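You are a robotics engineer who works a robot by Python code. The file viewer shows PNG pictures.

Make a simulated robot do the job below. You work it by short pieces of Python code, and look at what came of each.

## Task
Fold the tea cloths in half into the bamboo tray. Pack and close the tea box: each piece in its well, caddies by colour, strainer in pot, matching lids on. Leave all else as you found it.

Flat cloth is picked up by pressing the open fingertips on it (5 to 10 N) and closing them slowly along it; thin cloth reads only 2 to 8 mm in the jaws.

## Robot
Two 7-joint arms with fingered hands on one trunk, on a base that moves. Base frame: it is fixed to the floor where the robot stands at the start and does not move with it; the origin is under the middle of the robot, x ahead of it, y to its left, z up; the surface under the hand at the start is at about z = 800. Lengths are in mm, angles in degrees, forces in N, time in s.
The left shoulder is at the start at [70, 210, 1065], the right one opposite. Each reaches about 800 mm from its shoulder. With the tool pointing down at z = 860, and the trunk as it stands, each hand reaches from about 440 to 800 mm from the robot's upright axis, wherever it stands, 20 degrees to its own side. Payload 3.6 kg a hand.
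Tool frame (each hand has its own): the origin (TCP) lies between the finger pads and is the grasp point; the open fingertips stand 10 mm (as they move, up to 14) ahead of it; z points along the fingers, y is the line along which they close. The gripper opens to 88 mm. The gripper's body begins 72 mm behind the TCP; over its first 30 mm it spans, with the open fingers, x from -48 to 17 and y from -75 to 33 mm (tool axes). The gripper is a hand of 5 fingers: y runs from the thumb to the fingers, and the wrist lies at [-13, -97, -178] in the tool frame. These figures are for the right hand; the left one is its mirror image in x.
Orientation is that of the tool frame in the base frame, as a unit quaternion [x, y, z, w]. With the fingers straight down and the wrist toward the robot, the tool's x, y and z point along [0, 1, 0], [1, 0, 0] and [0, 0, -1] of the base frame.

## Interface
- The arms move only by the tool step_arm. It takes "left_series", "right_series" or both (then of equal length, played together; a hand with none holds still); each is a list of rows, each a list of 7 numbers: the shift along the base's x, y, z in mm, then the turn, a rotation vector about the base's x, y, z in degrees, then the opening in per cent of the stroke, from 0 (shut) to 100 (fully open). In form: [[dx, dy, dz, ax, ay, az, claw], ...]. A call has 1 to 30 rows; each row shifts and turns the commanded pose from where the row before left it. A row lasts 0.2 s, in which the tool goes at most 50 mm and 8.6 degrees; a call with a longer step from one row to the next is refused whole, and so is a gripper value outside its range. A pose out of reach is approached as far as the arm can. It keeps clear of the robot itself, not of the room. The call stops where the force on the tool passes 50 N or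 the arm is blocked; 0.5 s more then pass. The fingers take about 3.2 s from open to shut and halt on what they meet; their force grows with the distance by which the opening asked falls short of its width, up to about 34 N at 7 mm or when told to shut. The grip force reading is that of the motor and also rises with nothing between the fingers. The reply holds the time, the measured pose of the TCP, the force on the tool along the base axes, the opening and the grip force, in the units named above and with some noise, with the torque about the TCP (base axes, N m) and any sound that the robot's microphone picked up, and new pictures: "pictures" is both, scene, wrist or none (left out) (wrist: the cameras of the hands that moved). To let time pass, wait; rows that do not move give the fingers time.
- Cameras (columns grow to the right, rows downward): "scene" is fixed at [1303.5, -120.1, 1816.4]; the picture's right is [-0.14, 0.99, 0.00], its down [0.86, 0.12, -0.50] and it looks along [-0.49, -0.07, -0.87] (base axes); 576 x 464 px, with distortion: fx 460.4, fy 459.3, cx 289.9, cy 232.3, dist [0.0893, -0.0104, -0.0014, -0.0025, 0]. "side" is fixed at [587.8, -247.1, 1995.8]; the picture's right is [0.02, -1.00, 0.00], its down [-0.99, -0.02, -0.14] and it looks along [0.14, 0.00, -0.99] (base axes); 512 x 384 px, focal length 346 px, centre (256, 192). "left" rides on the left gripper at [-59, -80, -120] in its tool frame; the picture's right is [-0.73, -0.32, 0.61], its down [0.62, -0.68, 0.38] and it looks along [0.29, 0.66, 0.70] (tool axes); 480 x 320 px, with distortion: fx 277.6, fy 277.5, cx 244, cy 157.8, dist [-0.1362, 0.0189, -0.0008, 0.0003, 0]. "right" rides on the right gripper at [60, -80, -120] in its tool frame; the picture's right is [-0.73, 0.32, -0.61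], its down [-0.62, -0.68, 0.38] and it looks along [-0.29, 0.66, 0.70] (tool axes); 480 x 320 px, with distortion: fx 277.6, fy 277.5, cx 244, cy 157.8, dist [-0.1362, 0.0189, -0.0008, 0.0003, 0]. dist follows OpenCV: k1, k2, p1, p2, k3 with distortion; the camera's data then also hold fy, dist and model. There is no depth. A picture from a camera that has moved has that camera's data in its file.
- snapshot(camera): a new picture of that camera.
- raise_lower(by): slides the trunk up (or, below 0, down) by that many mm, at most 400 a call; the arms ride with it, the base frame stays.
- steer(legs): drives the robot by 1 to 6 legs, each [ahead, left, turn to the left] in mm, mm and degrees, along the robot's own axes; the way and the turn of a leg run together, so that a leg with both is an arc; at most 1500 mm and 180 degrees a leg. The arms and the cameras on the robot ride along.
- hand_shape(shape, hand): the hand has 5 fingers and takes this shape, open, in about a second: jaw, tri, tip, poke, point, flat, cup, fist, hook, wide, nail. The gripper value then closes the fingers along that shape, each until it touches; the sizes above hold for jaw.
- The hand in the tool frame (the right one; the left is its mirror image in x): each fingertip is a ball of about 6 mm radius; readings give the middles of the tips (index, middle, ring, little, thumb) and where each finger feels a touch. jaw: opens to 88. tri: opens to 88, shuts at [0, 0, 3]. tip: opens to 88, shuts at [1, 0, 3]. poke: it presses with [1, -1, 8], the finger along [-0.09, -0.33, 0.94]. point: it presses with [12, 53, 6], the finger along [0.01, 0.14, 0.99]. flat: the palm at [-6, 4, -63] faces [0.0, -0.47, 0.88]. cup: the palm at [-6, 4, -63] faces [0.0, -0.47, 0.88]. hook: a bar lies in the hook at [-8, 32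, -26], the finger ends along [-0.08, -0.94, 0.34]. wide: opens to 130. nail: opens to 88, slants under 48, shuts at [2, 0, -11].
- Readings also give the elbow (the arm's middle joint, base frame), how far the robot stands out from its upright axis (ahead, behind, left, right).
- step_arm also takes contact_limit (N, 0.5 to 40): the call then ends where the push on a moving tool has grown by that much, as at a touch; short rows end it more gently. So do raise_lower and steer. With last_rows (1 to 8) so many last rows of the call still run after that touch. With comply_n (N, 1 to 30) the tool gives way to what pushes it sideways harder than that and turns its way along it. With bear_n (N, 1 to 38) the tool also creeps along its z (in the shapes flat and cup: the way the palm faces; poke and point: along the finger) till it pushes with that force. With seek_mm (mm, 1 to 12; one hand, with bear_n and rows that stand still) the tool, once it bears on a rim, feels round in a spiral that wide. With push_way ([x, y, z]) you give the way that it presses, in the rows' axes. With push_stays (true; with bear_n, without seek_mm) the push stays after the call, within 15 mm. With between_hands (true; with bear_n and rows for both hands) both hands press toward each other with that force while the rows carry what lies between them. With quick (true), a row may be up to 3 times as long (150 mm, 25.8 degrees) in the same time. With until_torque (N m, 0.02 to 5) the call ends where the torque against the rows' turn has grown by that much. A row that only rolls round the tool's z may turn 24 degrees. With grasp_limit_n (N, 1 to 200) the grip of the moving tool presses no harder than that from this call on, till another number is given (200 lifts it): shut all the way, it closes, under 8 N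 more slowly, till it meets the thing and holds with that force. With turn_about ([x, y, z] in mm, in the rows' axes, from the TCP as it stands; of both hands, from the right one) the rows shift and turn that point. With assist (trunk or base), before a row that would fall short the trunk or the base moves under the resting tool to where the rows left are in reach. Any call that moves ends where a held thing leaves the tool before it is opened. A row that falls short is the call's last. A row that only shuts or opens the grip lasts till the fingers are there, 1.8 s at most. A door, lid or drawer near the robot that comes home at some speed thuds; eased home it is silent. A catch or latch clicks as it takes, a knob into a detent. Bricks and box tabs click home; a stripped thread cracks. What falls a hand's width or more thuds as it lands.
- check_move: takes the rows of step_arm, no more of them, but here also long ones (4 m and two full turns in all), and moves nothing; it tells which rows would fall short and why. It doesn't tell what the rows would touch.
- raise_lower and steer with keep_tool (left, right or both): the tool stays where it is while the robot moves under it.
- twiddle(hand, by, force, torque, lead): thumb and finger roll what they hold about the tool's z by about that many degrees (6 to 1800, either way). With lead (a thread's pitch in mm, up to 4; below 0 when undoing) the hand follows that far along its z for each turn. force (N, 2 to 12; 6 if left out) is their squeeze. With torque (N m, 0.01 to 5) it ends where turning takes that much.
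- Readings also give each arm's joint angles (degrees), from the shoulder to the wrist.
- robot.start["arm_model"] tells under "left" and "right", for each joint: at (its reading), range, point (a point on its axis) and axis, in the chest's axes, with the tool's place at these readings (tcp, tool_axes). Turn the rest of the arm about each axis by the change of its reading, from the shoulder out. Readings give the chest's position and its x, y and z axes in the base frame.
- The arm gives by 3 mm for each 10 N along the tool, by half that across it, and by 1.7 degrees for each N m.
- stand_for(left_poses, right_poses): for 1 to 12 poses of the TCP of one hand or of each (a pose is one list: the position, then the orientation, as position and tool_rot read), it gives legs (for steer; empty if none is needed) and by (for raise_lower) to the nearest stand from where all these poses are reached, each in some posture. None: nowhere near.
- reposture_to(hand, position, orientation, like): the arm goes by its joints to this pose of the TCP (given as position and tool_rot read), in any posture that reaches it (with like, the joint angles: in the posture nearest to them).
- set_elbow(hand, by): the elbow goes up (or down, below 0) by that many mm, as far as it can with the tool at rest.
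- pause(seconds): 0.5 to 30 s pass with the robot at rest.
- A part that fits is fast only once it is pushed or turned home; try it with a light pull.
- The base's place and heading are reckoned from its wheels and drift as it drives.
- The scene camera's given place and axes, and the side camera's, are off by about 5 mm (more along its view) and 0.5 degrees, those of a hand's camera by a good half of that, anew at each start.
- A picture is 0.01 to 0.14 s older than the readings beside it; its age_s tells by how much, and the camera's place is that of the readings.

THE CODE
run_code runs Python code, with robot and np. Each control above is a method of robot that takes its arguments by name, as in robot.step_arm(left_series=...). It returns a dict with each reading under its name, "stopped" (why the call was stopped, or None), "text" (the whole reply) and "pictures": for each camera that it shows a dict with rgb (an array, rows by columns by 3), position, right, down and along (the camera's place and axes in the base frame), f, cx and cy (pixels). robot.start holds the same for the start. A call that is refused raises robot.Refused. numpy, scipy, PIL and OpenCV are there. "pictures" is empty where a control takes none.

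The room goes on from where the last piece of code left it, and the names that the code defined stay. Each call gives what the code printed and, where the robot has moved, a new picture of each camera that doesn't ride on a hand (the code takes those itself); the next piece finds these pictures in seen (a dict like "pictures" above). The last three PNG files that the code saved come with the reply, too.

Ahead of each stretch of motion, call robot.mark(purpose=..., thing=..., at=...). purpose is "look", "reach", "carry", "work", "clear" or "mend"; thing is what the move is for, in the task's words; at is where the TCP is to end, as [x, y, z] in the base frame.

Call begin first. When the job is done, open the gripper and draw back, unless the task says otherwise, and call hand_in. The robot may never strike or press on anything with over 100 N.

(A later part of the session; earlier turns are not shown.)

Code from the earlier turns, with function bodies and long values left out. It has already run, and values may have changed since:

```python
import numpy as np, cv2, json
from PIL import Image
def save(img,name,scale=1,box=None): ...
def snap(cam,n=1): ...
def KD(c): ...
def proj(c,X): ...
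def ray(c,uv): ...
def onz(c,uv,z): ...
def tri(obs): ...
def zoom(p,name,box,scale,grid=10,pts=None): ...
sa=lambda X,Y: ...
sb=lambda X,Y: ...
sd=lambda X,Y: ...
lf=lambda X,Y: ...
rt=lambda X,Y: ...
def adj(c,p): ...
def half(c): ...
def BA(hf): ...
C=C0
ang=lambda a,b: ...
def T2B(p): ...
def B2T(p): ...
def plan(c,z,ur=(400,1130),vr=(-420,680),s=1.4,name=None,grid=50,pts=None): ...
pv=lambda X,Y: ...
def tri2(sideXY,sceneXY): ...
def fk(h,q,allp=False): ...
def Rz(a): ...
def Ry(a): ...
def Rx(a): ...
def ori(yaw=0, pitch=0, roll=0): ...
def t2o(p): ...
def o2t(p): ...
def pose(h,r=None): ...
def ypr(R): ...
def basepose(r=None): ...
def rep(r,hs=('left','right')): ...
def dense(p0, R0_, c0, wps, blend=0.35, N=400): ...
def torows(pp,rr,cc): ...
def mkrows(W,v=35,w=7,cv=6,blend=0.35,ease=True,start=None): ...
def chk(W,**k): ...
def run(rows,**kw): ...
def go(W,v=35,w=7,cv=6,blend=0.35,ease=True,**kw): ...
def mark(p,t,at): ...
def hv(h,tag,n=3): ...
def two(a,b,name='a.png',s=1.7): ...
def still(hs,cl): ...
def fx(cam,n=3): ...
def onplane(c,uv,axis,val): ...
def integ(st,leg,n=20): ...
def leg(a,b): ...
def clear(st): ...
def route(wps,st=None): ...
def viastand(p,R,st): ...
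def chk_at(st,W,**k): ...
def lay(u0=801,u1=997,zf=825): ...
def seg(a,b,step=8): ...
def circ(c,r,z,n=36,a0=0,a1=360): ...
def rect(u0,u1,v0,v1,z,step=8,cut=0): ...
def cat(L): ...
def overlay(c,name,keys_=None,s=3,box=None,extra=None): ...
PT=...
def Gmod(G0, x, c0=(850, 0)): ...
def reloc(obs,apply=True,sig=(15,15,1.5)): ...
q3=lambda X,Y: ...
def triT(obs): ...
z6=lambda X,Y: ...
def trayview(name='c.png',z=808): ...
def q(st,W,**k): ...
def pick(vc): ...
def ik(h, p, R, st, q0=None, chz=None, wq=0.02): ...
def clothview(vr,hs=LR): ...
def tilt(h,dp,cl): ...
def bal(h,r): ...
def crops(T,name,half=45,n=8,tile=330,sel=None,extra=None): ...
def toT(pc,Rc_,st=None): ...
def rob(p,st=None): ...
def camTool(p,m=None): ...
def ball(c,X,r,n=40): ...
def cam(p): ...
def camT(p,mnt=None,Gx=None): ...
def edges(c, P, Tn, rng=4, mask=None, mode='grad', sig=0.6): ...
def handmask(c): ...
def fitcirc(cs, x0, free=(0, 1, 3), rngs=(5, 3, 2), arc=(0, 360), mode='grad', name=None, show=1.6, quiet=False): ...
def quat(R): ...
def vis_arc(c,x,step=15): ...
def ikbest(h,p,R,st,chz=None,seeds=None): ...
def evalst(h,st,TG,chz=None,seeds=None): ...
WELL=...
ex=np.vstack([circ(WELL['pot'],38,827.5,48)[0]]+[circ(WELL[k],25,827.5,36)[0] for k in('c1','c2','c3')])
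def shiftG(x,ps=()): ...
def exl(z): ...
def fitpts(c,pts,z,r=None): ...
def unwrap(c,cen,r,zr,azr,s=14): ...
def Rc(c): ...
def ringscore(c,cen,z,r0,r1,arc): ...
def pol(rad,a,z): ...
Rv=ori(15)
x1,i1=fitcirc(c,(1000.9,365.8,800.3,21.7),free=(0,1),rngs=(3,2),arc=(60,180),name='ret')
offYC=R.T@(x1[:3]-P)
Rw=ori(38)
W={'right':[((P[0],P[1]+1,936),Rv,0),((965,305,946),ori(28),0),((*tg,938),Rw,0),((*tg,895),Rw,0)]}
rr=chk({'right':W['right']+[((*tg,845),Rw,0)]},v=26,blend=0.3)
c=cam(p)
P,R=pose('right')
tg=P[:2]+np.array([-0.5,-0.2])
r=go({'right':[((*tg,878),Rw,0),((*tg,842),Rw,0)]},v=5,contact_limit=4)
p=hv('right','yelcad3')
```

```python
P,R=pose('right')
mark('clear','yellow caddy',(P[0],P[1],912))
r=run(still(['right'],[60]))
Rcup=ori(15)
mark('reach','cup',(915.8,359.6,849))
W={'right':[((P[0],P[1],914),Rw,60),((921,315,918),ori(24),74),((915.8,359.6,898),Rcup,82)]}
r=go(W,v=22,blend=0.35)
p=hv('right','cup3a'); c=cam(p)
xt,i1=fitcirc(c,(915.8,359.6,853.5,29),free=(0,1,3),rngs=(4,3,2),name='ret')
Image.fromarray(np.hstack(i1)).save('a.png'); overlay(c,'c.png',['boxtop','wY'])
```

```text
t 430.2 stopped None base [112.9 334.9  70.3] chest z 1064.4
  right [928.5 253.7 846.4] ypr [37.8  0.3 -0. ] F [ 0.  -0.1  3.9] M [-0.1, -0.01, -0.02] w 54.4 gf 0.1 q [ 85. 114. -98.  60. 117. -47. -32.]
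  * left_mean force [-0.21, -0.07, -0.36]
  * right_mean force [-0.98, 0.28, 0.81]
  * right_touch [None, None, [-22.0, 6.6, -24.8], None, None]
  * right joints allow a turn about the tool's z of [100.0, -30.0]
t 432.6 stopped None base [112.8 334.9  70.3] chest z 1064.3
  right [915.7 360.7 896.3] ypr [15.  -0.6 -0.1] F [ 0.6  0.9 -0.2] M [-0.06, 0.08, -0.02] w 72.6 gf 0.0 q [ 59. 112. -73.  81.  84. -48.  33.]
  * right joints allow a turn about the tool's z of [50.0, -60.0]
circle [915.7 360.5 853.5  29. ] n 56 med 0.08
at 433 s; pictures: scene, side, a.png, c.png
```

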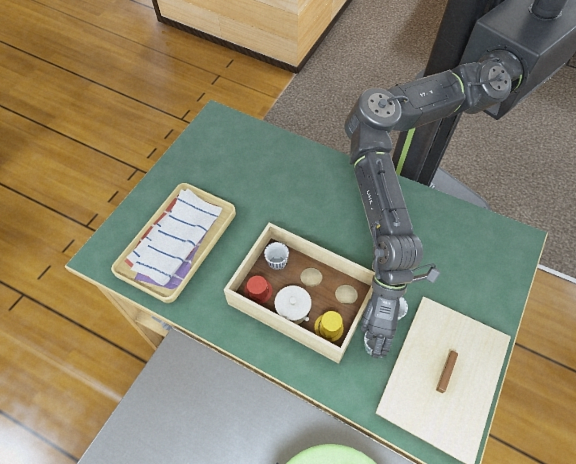

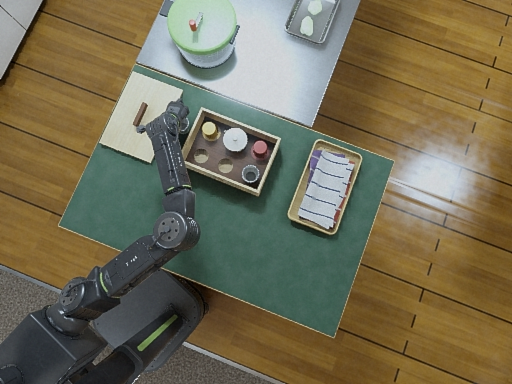

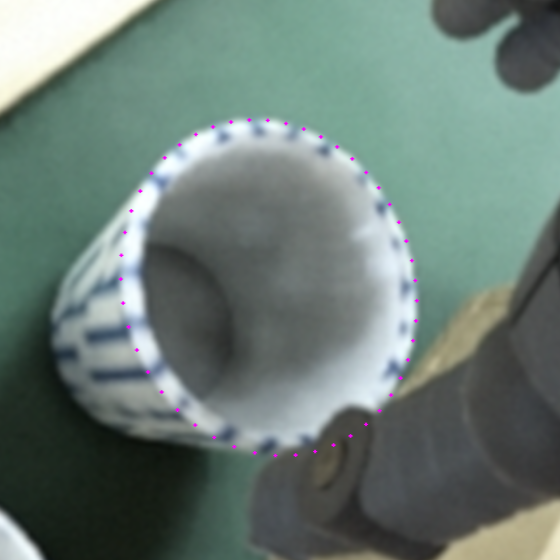

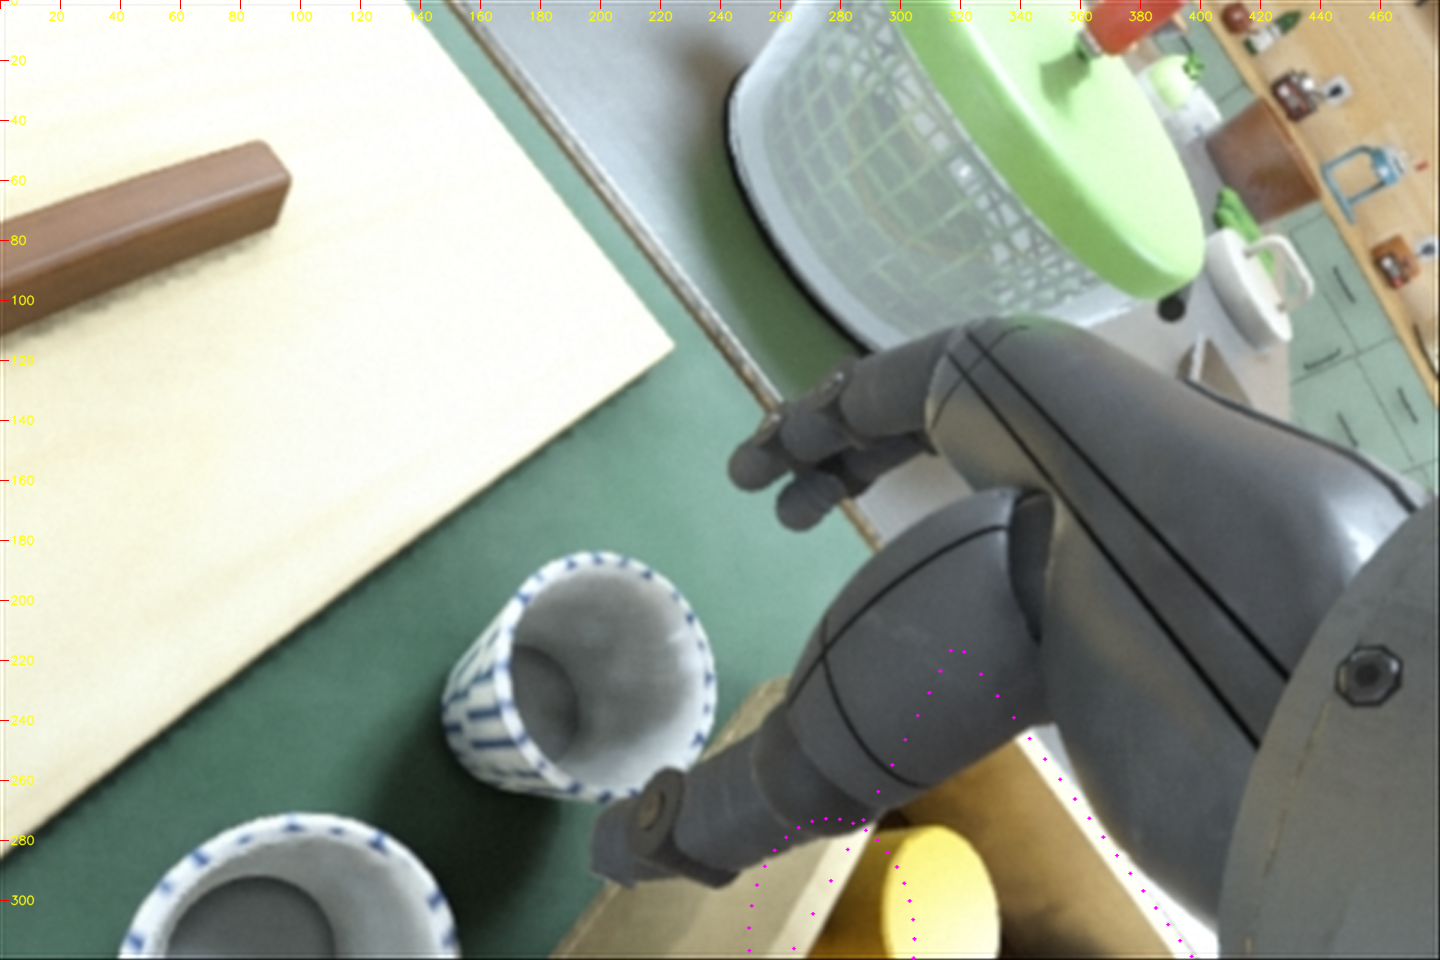

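```python
s=fx('scene',5); d=fx('side',5)
bx=np.array([PT['BNR'],PT['BFR'],PT['BFL'],PT['BNL']])
A1=plan(C['scene'],884.7,(750,1020),(-20,340),2.2,pts=bx); A2=plan(s,884.7,(750,1020),(-20,340),2.2,pts=bx)
B1=plan(C['side'],884.7,(750,1020),(-20,340),2.2,pts=bx); B2=plan(d,884.7,(750,1020),(-20,340),2.2,pts=bx)
Image.fromarray(np.vstack([np.hstack([A1,A2]),np.hstack([B1,B2])])).save('a.png')
a=proj(s,T2B((929,254,860)))[0]; b=proj(d,T2B((929,254,860)))[0]
Image.fromarray(np.hstack([zoom(s,None,(a[0]-30,a[1]-30,a[0]+30,a[1]+30),10,0),zoom(d,None,(b[0]-25,b[1]-25,b[0]+25,b[1]+25),12,0)])).save('b.png')
```

```text
at 433 s; pictures: a.png, b.png
```

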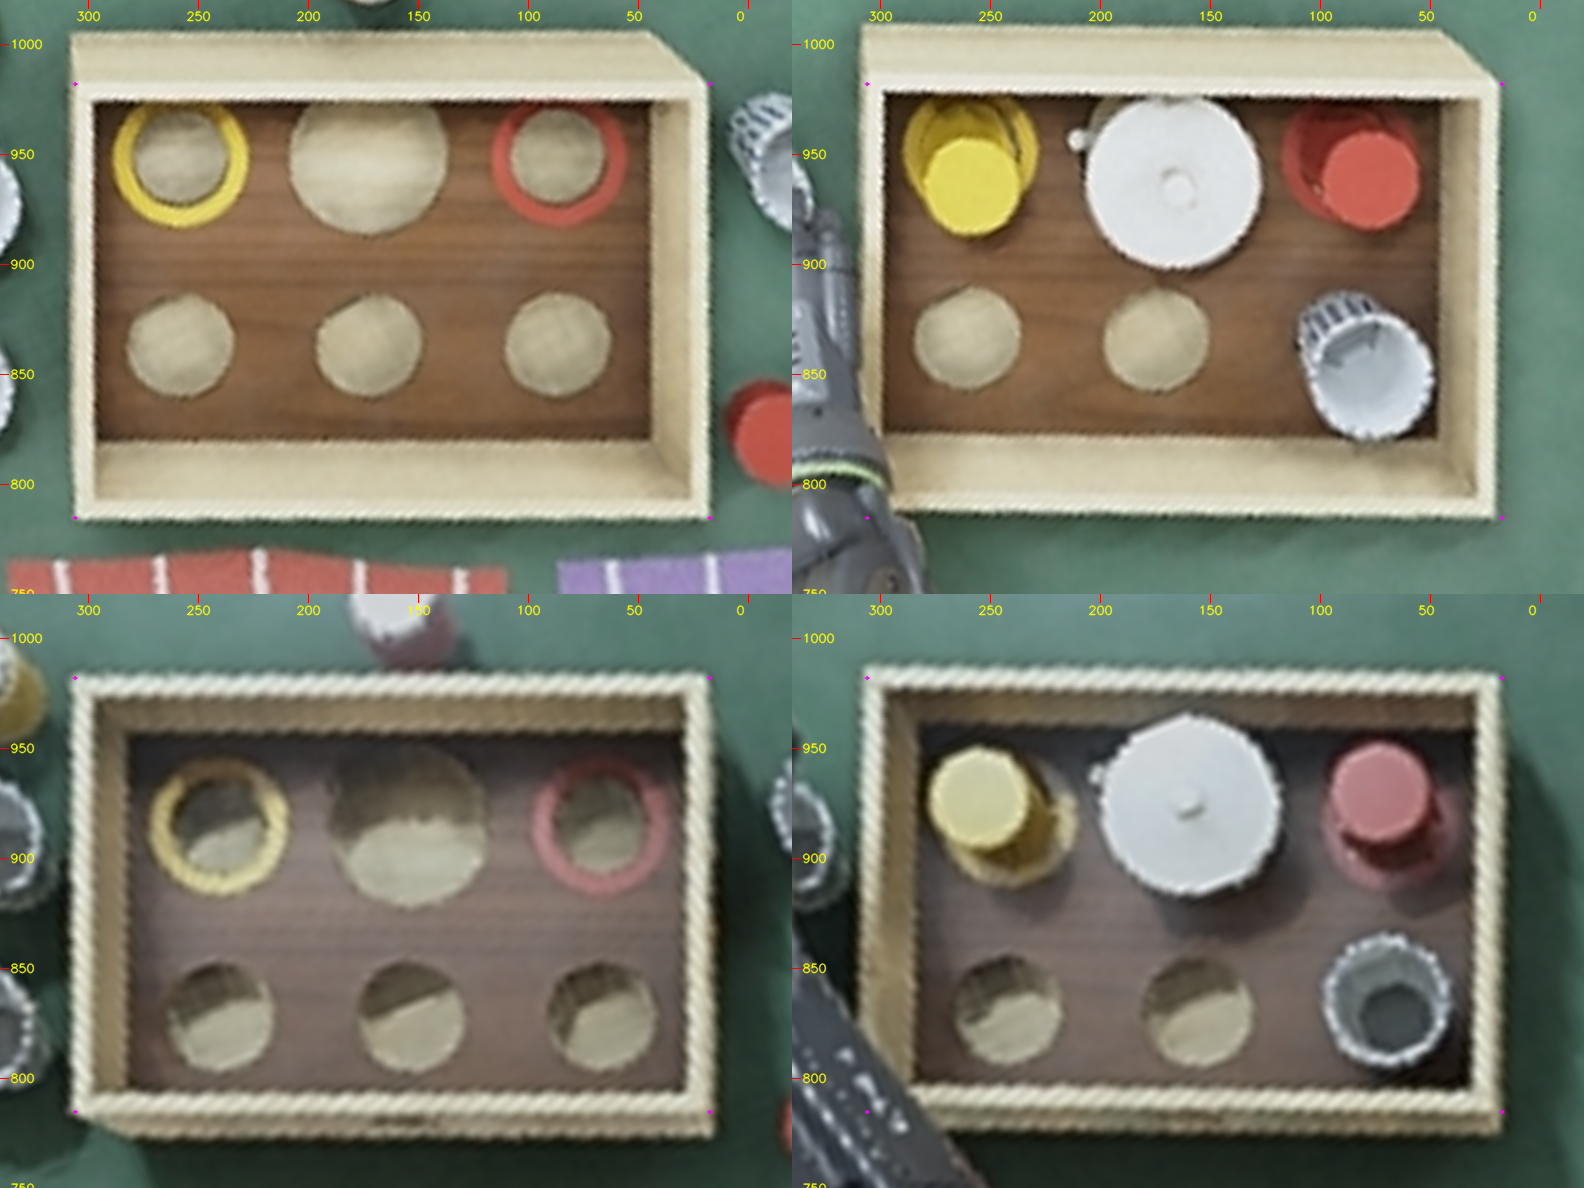

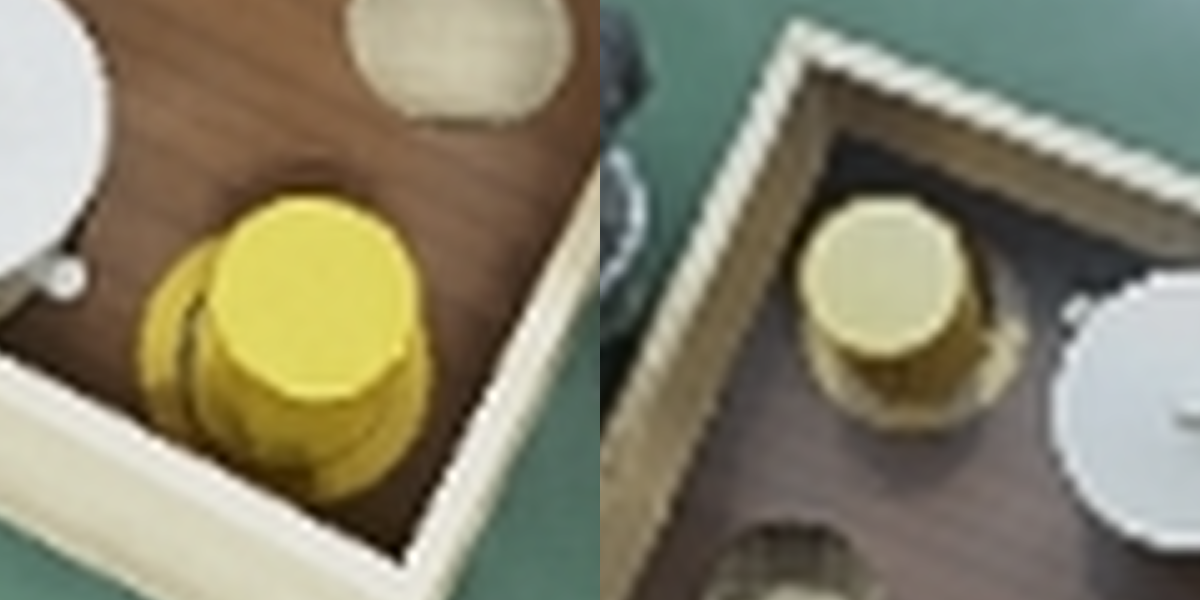

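```python
def pickcup(cen,Rcup):
    tg=np.array(cen)-(Rcup@[0,-0.5,0])[:2]
    r=go({'right':[((*tg,880),Rcup,80),((*tg,868),Rcup,79)]},v=18)
    r=go({'right':[((*tg,849.5),Rcup,78)]},v=6,contact_limit=4)
    assert not r['stopped']
    r=run(still(['right'],[0,0]),grasp_limit_n=10)
    p=hv('right','cupgrip'); c=cam(p); P,R=pose('right'); y=ypr(R)[0]
    xb,i2=fitcirc(c,(P[0],P[1],800.3,22),free=(0,1),rngs=(3,2),arc=(y+66,y+196),name='ret'); off=R.T@(xb[:3]-P); print('foot in tool',off)
    assert np.linalg.norm(off[:2])<4
    return off
offC=pickcup(xt[:2],Rcup); P,R=pose('right')
Rw=ori(42); W2=np.array([840,164.3]); tg=W2-(Rw@offC)[:2]
mark('carry','cup',(*tg,857))
W={'right':[((P[0],P[1]+2,948),Rcup,0),((875,270,958),ori(28),0),((*tg,950),Rw,0),((*tg,903),Rw,0)]}
rr=chk({'right':W['right']+[((*tg,856),Rw,0)]},v=28,blend=0.3)
if 'every row is in reach' in rr['text']:
    r=go(W,v=28,blend=0.3)
    p=hv('right','cup3c'); c=cam(p); P,R=pose('right'); f=P+R@offC
    x4,i4=fitcirc(c,(*f,22),free=(0,1),rngs=(3,2),arc=(108,238),name='ret'); print('foot now',x4,R.T@(x4[:3]-P))
    x3,i3=fitcirc(c,(*W2,827.5,25.4),free=(0,1),rngs=(4,3,2),arc=(100,250),name='ret')
    x5,i5=fitcirc(c,(841,255.5,827.5,25.4),free=(0,1),rngs=(4,3,2),name='ret')
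    Image.fromarray(np.hstack(i3+i4+i5)).save('a.png'); overlay(c,'c.png',['boxtop','wR','wY'],extra=ex)
```

```text
t 433.6 stopped None base [112.8 334.9  70.3] chest z 1064.3
  right [916.3 360.  868.6] ypr [15.   0.2  0.1] F [0.9 0.5 0.3] M [-0.02, 0.12, 0.01] w 67.8 gf 0.0 q [ 58. 112. -77.  81.  82. -42.  36.]
  * right joints allow a turn about the tool's z of [50.0, -70.0]
t 435.2 stopped None base [112.8 334.9  70.3] chest z 1064.3
  right [916.3 361.3 849. ] ypr [15.   0.2  0.1] F [ 0.1  0.9 -0.5] M [-0.1, 0.01, -0.04] w 69.0 gf 0.1 q [ 58. 110. -80.  81.  81. -39.  38.]
  * right joints allow a turn about the tool's z of [60.0, -70.0]
t 438.1 stopped None base [112.8 334.9  70.3] chest z 1064.3
  right [915.5 361.  849.6] ypr [15.   0.2  0.1] F [ 0.   0.9 -0.7] M [-0.09, -0.01, -0.05] w 47.1 gf 9.7 q [ 58. 111. -80.  81.  81. -39.  38.]
  * left_mean force [-0.06, -0.2, -0.39]
  * right_mean force [0.45, 0.73, -0.4]
  * right_touch [[7.2, 25.6, 3.9], [-6.8, 26.0, 3.1], None, None, [-0.2, -26.6, 2.1]]
  * right joints allow a turn about the tool's z of [60.0, -70.0]
circle [916.2 359.2 800.3  22. ] n 72 med 0.19
foot in tool [-2.03329911e+00 -1.05268109e-02  4.92971610e+01]
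16 rows: every row is in reach
right fingertips at the last pose, as now bent (base frame): [[865.0, -124.0, 852.0], [871.0, -137.0, 853.0], [844.0, -163.0, 910.0], [847.0, -172.0, 915.0], [812.0, -153.0, 854.0]]
t 442.2 stopped None base [112.8 334.9  70.3] chest z 1064.3
  right [838.8 165.  903.3] ypr [41.7 -0.5 -0.1] F [ 0.8  0.9 -0.7] M [-0.06, 0.13, 0.01] w 46.9 gf 10.5 q [ 88. 136. -87.  78. 111. -60. -35.]
  * right_touch [[6.8, 26.0, 2.9], [-7.4, 26.1, 3.5], None, None, [0.3, -27.2, 1.3]]
  * right joints allow a turn about the tool's z of [160.0, -30.0]
circle [839.8 163.9 854.   22. ] n 71 med 0.21
foot now [839.81438987 163.85545103 854.00738539  22.        ] [-1.51373715  0.43380162 49.29258959]
circle [839.4 163.2 827.5  25.4] n 50 med 0.26
circle [841.3 254.5 827.5  25.4] n 61 med 0.24
at 442 s; pictures: scene, side, a.png, c.png
```

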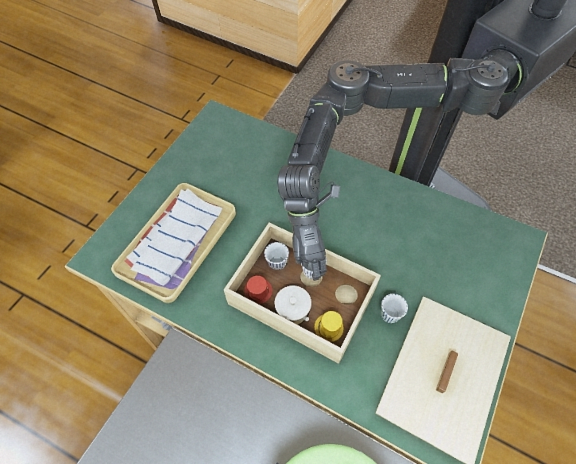

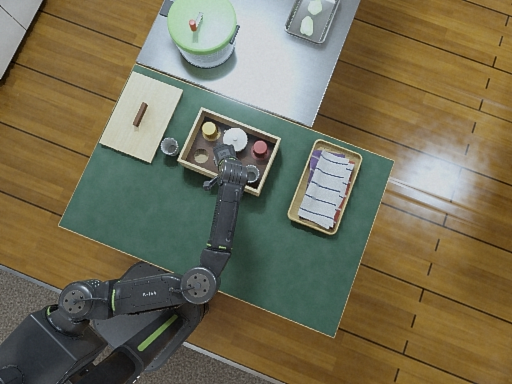

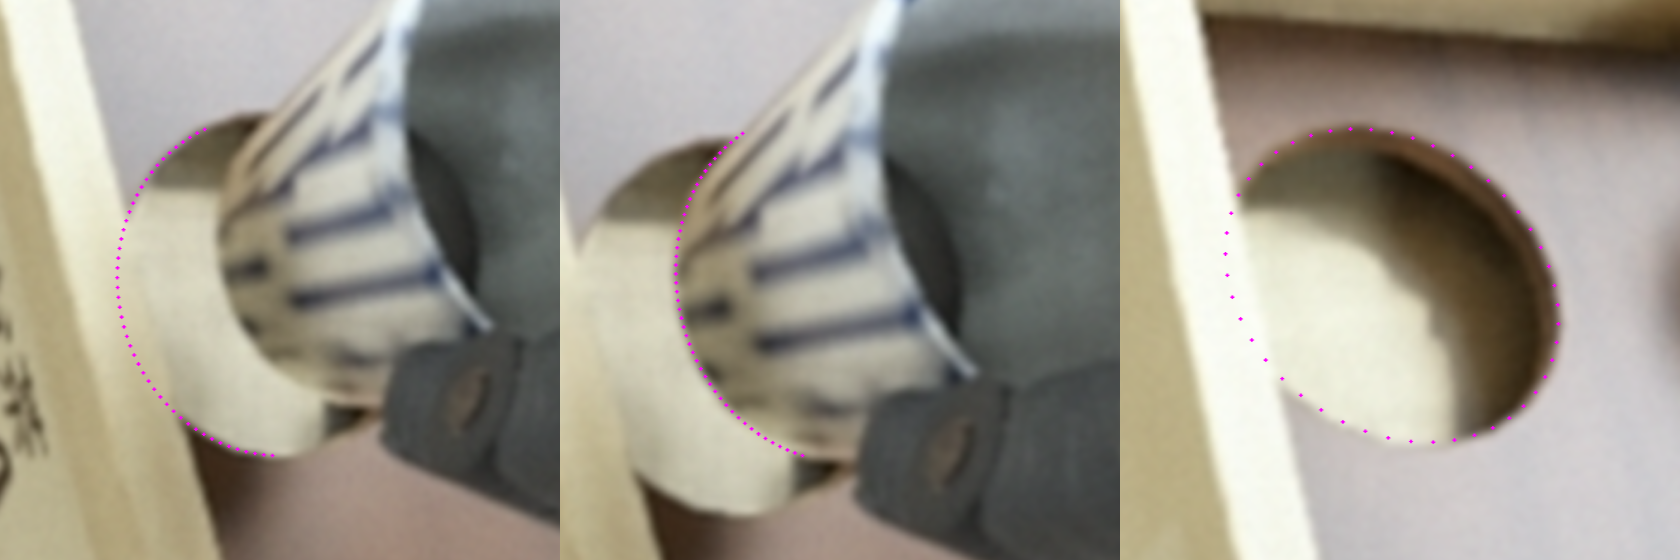

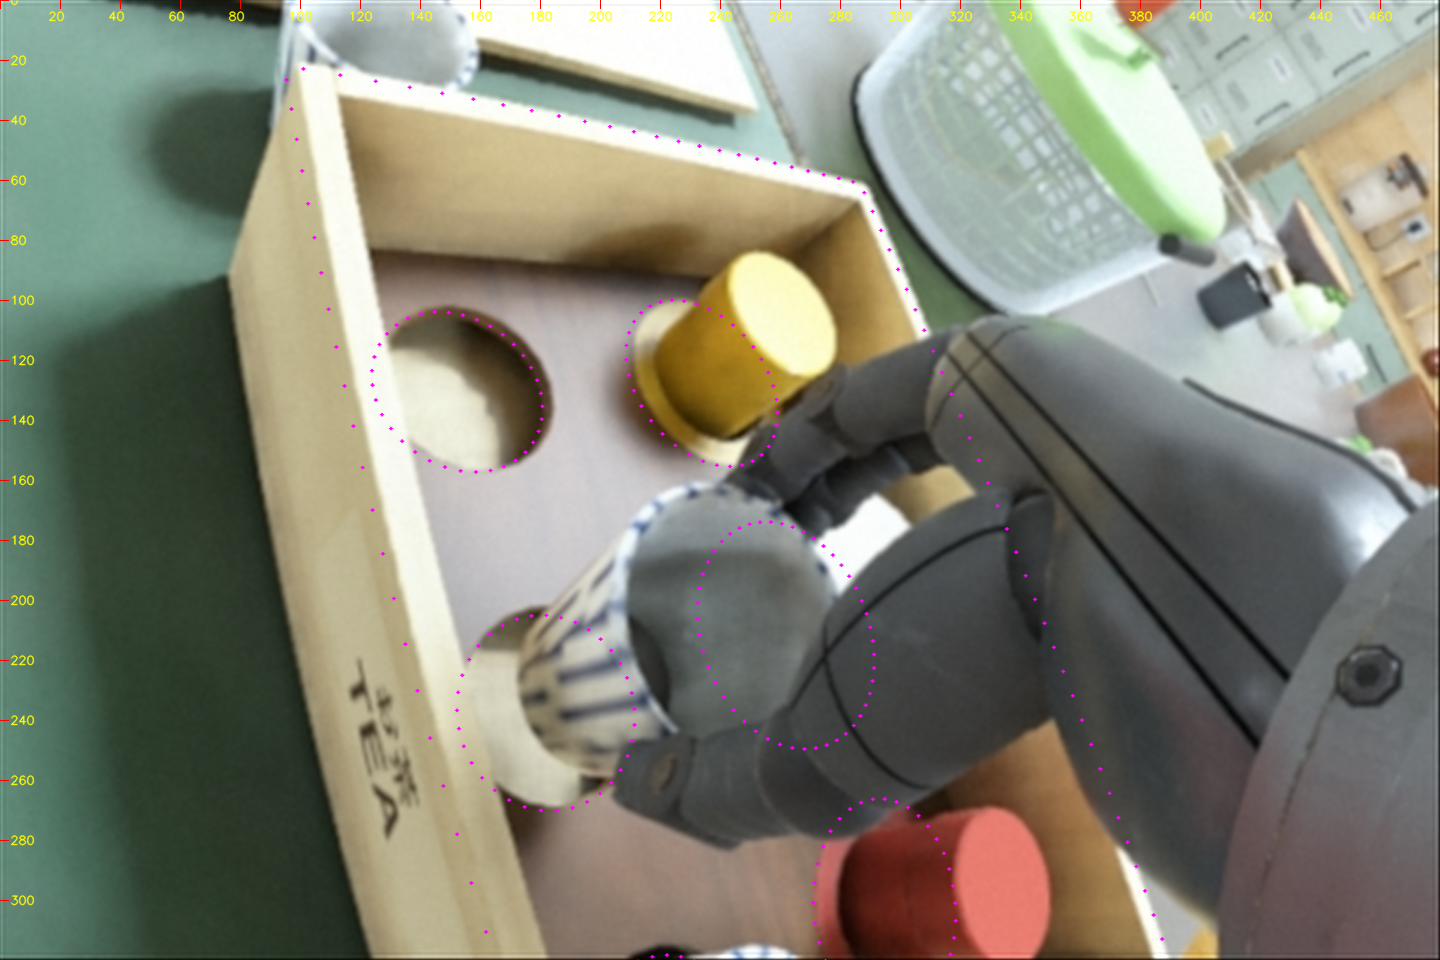

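```python
tg=P[:2]+np.array([0,-0.3])
mark('carry','cup',(*tg,857))
r=go({'right':[((*tg,890),Rw,0),((*tg,852),Rw,0)]},v=5,contact_limit=4)
P,R=pose('right')
p=hv('right','cup3d'); zoom(cam(p),'b.png',(100,100,340,320),4,20)
if abs(P[2]-857.2)<1.8:
    mark('clear','cup',(P[0],P[1],912))
    r=run(still(['right'],[72]))
    Rcup=ori(22)
    mark('reach','cup',(828.6,362.6,849))
    W={'right':[((P[0],P[1],916),Rw,72),((833,290,920),ori(30),78),((828.6,362.6,899),Rcup,82)]}
    r=go(W,v=28,blend=0.35)
    p=hv('right','cup2a'); c=cam(p)
    xt,i1=fitcirc(c,(828.6,362.6,853.5,29),free=(0,1,3),rngs=(4,3,2),name='ret')
    overlay(c,'c.png',['boxtop'],extra=circ(xt[:2],xt[3],xt[2],48)[0])
```

```text
t 445.4 stopped stopped in row 13 (right hand): the force on the tool changed by as much as was asked; the commanded pose now lies on the row's line, as far along as the tool got base [112.8 334.9  70.3] chest z 1064.2
  right [839.1 165.5 856.5] ypr [42.3 -0.  -0.2] F [ 0.3  0.4 -0.8] M [-0.01, 0.01, 0.0] w 46.8 gf 9.9 q [ 93. 136. -95.  78. 110. -56. -38.]
  * right_touch [[6.8, 25.4, 2.7], [-7.1, 26.4, 3.6], None, None, [1.8, -28.2, 1.6]]
  * right joints allow a turn about the tool's z of [160.0, -40.0]
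  * stopped in row 13 (right hand) the force on the tool changed by as much as was asked; the commanded pose now lies on the row's line, as far along as the tool got
t 447.1 stopped None base [112.8 334.9  70.3] chest z 1064.3
  right [838.7 165.1 855.9] ypr [42.3 -0.  -0.2] F [ 0.7  0.2 -0.4] M [0.03, 0.06, 0.03] w 62.2 gf 0.2 q [ 93. 136. -95.  78. 110. -56. -38.]
  * left_mean force [0.26, -0.26, -0.52]
  * right_mean force [0.63, -0.04, -0.21]
  * right joints allow a turn about the tool's z of [160.0, -40.0]
t 450.0 stopped None base [112.8 334.9  70.3] chest z 1064.3
  right [828.8 363.2 899.3] ypr [22.   0.2 -0. ] F [ 0.5  0.5 -1. ] M [-0.03, 0.01, -0.01] w 70.6 gf 0.1 q [ 66. 125. -79. 105.  78. -47.  40.]
  * right joints allow a turn about the tool's z of [130.0, -80.0]
circle [828.3 363.9 853.5  29. ] n 52 med 0.17
at 450 s; pictures: scene, side, b.png, c.png
```

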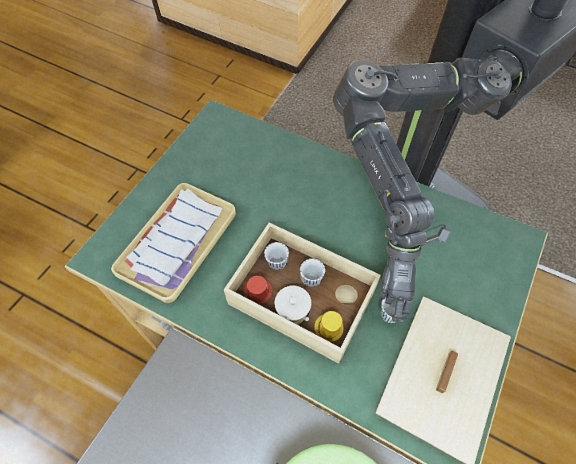

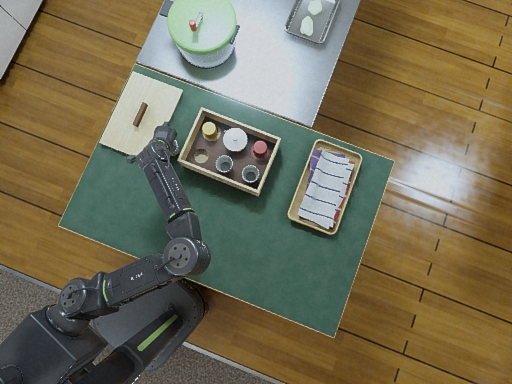

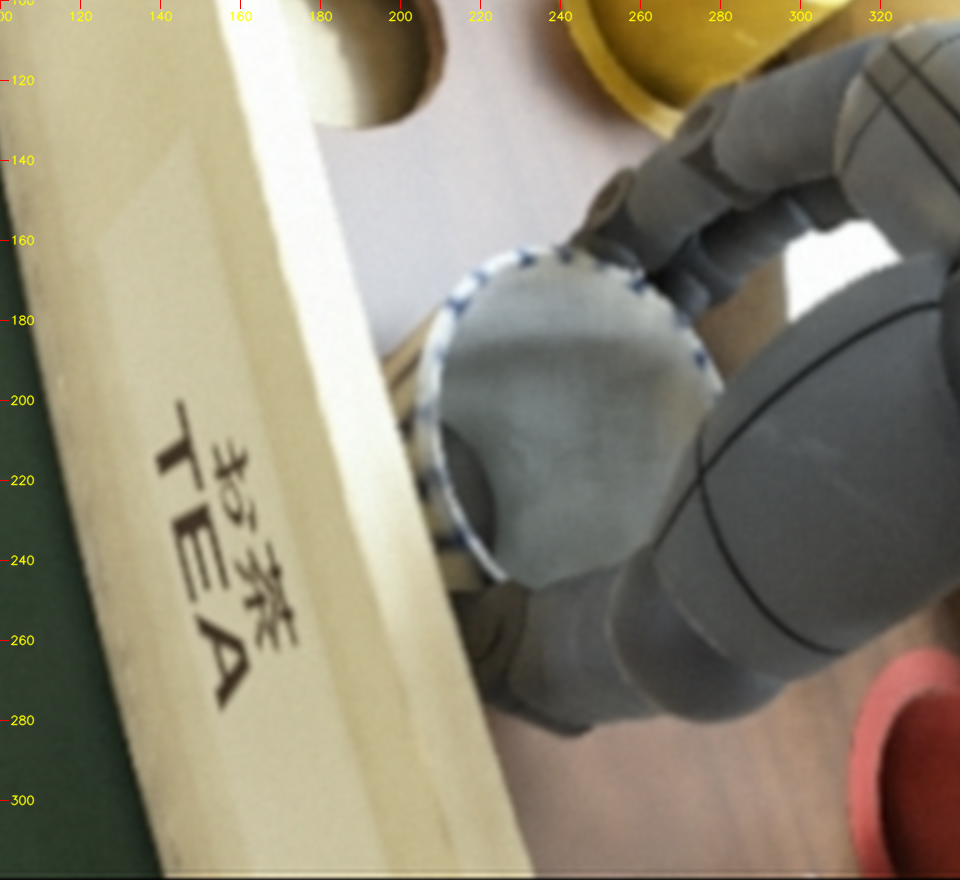

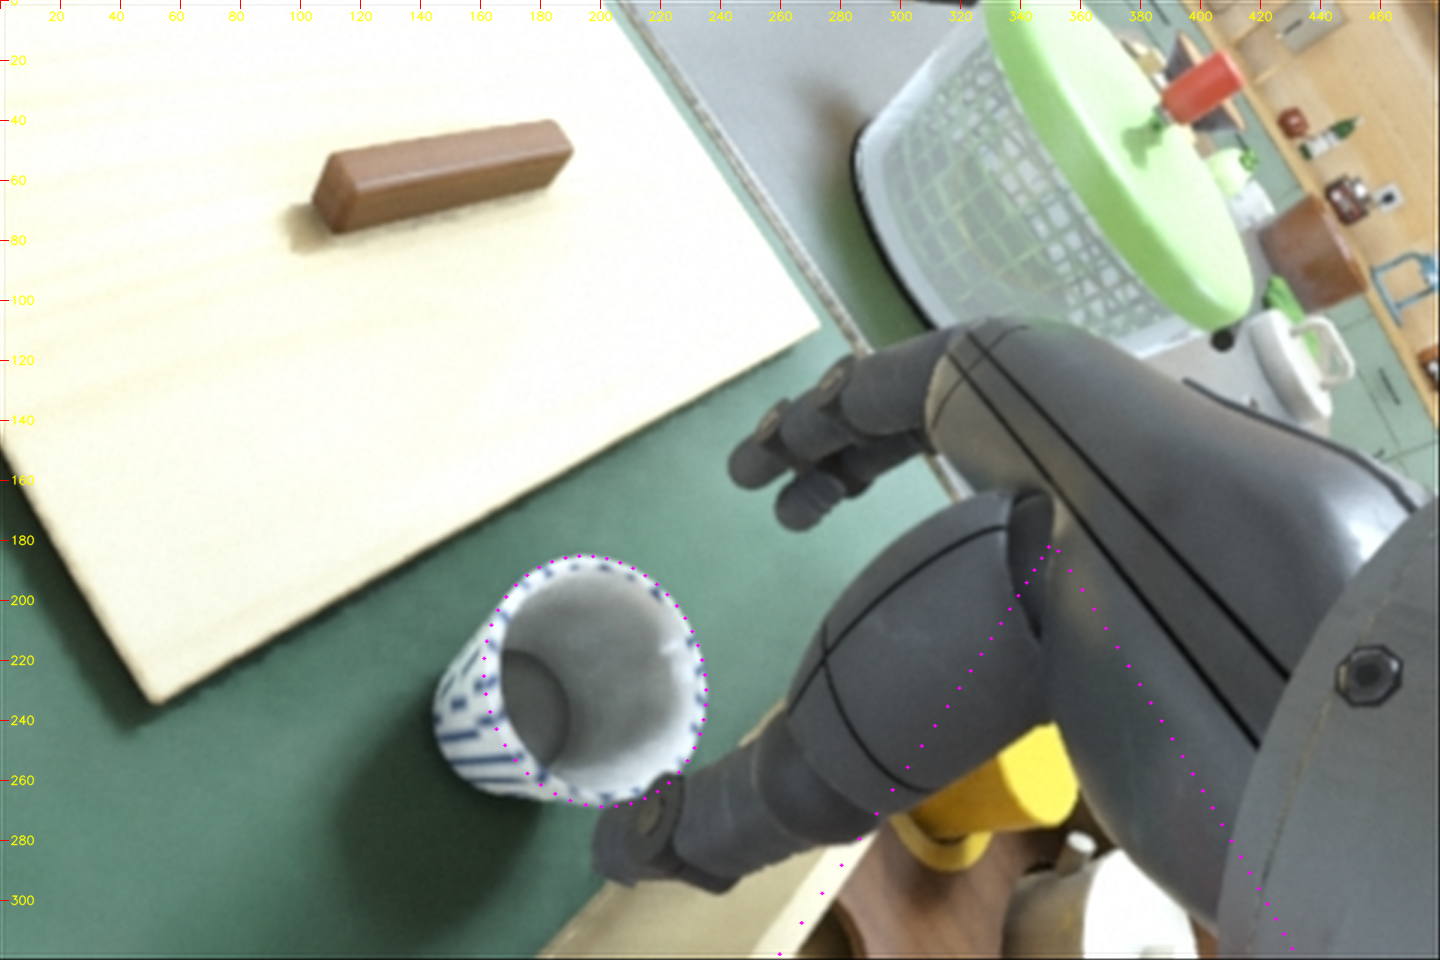

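```python
offC=pickcup(xt[:2]+[0,-0.3],Rcup); P,R=pose('right')
Rw=ori(35); W3=np.array([841.2,254.6]); tg=W3-(Rw@offC)[:2]
mark('carry','cup',(*tg,857))
W={'right':[((P[0],P[1]+2,948),Rcup,0),((835,310,957),ori(29),0),((*tg,948),Rw,0),((*tg,903),Rw,0)]}
rr=chk({'right':W['right']+[((*tg,856),Rw,0)]},v=26,blend=0.3)
if 'every row is in reach' in rr['text']:
    r=go(W,v=26,blend=0.3)
    p=hv('right','cup2c'); c=cam(p); P,R=pose('right'); f=P+R@offC
    x4,i4=fitcirc(c,(*f,22),free=(0,1),rngs=(3,2),arc=(101,231),name='ret'); print('foot now',x4,R.T@(x4[:3]-P))
    x3,i3=fitcirc(c,(*W3,827.5,25.4),free=(0,1),rngs=(3,2),arc=(70,250),name='ret')
    Image.fromarray(np.hstack(i3+i4)).save('a.png'); overlay(c,'c.png',['boxtop'],extra=circ(W3,25.4,827.5,48)[0])
```

```text
t 450.8 stopped None base [112.8 334.9  70.3] chest z 1064.3
  right [829.  363.9 867.9] ypr [22.2  0.2  0.1] F [0.2 0.2 0.1] M [-0.02, 0.04, 0.0] w 68.7 gf 0.0 q [ 66. 123. -84. 105.  74. -42.  44.]
  * right joints allow a turn about the tool's z of [130.0, -90.0]
t 452.5 stopped None base [112.8 334.9  70.3] chest z 1064.3
  right [828.7 363.7 849.8] ypr [22.2 -0.3  0. ] F [0.2 0.2 0.3] M [-0.01, 0.06, 0.01] w 67.3 gf 0.0 q [ 65. 122. -86. 104.  72. -40.  45.]
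  * right joints allow a turn about the tool's z of [130.0, -90.0]
t 454.5 stopped None base [112.8 334.9  70.3] chest z 1064.3
  right [828.7 363.7 849.6] ypr [22.2 -0.3  0. ] F [0.  0.2 0.6] M [-0.02, 0.07, 0.0] w 47.4 gf 10.1 q [ 65. 122. -86. 104.  72. -40.  45.]
  * left_mean force [0.29, -0.23, -0.49]
  * right_mean force [0.14, 0.12, 0.54]
  * right_touch [[6.1, 26.3, 2.6], [-7.3, 26.7, 3.2], None, None, [-0.5, -25.9, 2.0]]
  * right joints allow a turn about the tool's z of [130.0, -90.0]
circle [830.5 363.2 800.3  22. ] n 72 med 0.2
foot in tool [-1.15310935  1.70253869 49.29106601]
14 rows: every row is in reach
right fingertips at the last pose, as now bent (base frame): [[899.0, -44.0, 853.0], [904.0, -59.0, 853.0], [871.0, -80.0, 909.0], [873.0, -90.0, 914.0], [843.0, -66.0, 854.0]]
t 457.4 stopped None base [112.8 334.9  70.3] chest z 1063.7
  right [839.  253.6 902.8] ypr [34.3  0.1  0.1] F [-0.1  0.2 -0.4] M [-0.04, 0.02, 0.01] w 47.4 gf 10.6 q [ 80. 134. -87.  93. 101. -49.  -7.]
  * right_touch [[6.9, 27.4, 3.0], [-6.5, 27.3, 3.0], None, None, [-1.0, -26.1, 2.7]]
  * right joints allow a turn about the tool's z of [150.0, -60.0]
circle [841.2 254.1 853.5  22. ] n 66 med 0.02
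foot now [841.15433553 254.11714534 853.51028935  22.        ] [-0.88400602  1.96616594 49.29181299]
circle [840.1 255.1 827.5  25.4] n 53 med 0.41
at 457 s; pictures: scene, side, a.png, c.png
```

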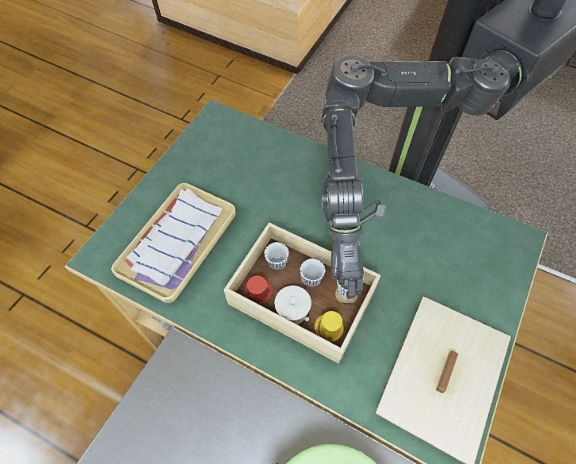

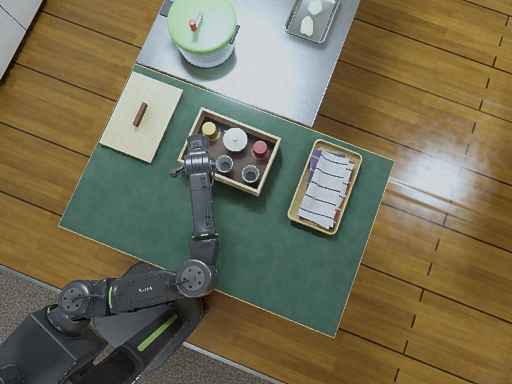

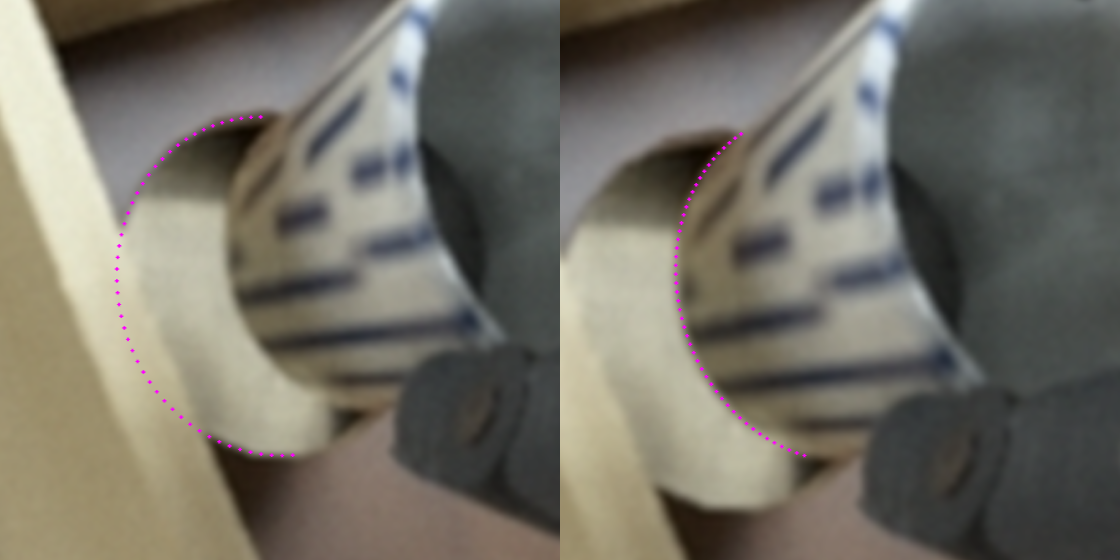

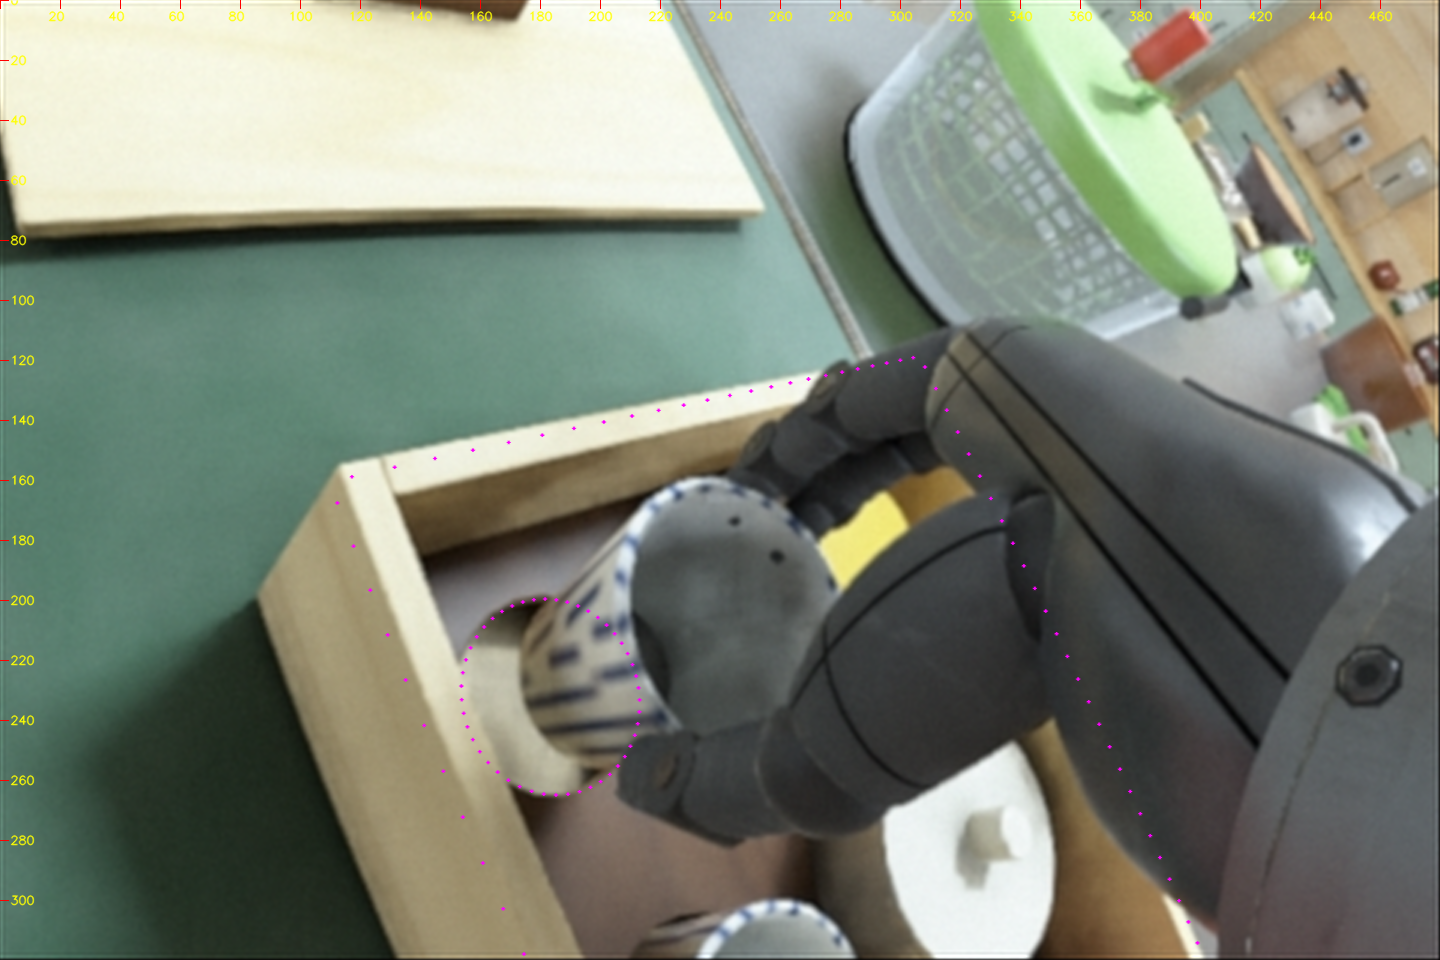

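```python
tg=P[:2]+np.array([-0.5,0.7])
mark('carry','cup',(*tg,857))
r=go({'right':[((*tg,890),Rw,0),((*tg,852),Rw,0)]},v=5,contact_limit=4)
P,R=pose('right')
p=hv('right','cup2d'); zoom(cam(p),'b.png',(100,100,340,320),4,20)
if abs(P[2]-857.0)<1.8:
    mark('clear','cup',(P[0],P[1],915))
    r=run(still(['right'],[72]))
    mark('reach','tea box lid',(899,510,826))
    W={'right':[((P[0],P[1],918),Rw,72),((860,380,922),ori(60),80),((897,500,885),ori(88),88)]}
    rr=chk({'right':W['right']+[((899,510,826),ori(90),88)]},v=35,blend=0.4)
    if 'every row is in reach' not in rr['text']: W={'right':W['right'][:1]}
    r=go(W,v=35,blend=0.4)
    p=hv('right','handle0'); c=cam(p); zoom(c,'c.png',(0,0,480,320),3,20)
    s=fx('scene',5); zoom(s,'a.png',(210,210,400,380),6,0)
```

```text
t 460.6 stopped stopped in row 13 (right hand): the force on the tool changed by as much as was asked; the commanded pose now lies on the row's line, as far along as the tool got base [112.8 334.9  70.3] chest z 1063.6
  right [838.3 255.7 856.8] ypr [35.3  0.   0.2] F [0.5 0.7 2.2] M [-0.1, 0.08, -0.02] w 47.3 gf 10.3 q [ 83. 132. -95.  92. 100. -43.  -8.]
  * right_touch [[5.8, 26.9, 2.8], [-7.0, 27.0, 3.2], None, None, [-1.2, -25.7, 2.1]]
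  * right joints allow a turn about the tool's z of [150.0, -60.0]
  * stopped in row 13 (right hand) the force on the tool changed by as much as was asked; the commanded pose now lies on the row's line, as far along as the tool got
t 462.2 stopped None base [112.8 334.9  70.3] chest z 1063.7
  right [838.5 254.6 856.2] ypr [35.3  0.   0.2] F [0.6 0.6 0.2] M [-0.06, 0.11, 0.0] w 63.9 gf 0.1 q [ 83. 132. -95.  92. 100. -43.  -9.]
  * left_mean force [0.08, -0.01, -0.01]
  * right_mean force [0.68, 0.66, 0.78]
  * right joints allow a turn about the tool's z of [150.0, -60.0]
13 rows: every row is in reach
right fingertips at the last pose, as now bent (base frame): [[1023.0, 197.0, 823.0], [1037.0, 193.0, 823.0], [1035.0, 147.0, 872.0], [1044.0, 142.0, 880.0], [1004.0, 123.0, 823.0]]
t 465.2 stopped None base [112.8 334.9  70.3] chest z 1063.7
  right [897.4 500.7 884.9] ypr [88.2  0.2  0.2] F [ 0.2  0.2 -0.5] M [0.01, 0.03, 0.02] w 76.8 gf 0.1 q [ 83.  84. -81.  43. 121. -72. -64.]
  * right joints allow a turn about the tool's z of [100.0, -10.0]
at 465 s; pictures: scene, side, b.png, c.png, a.png
```

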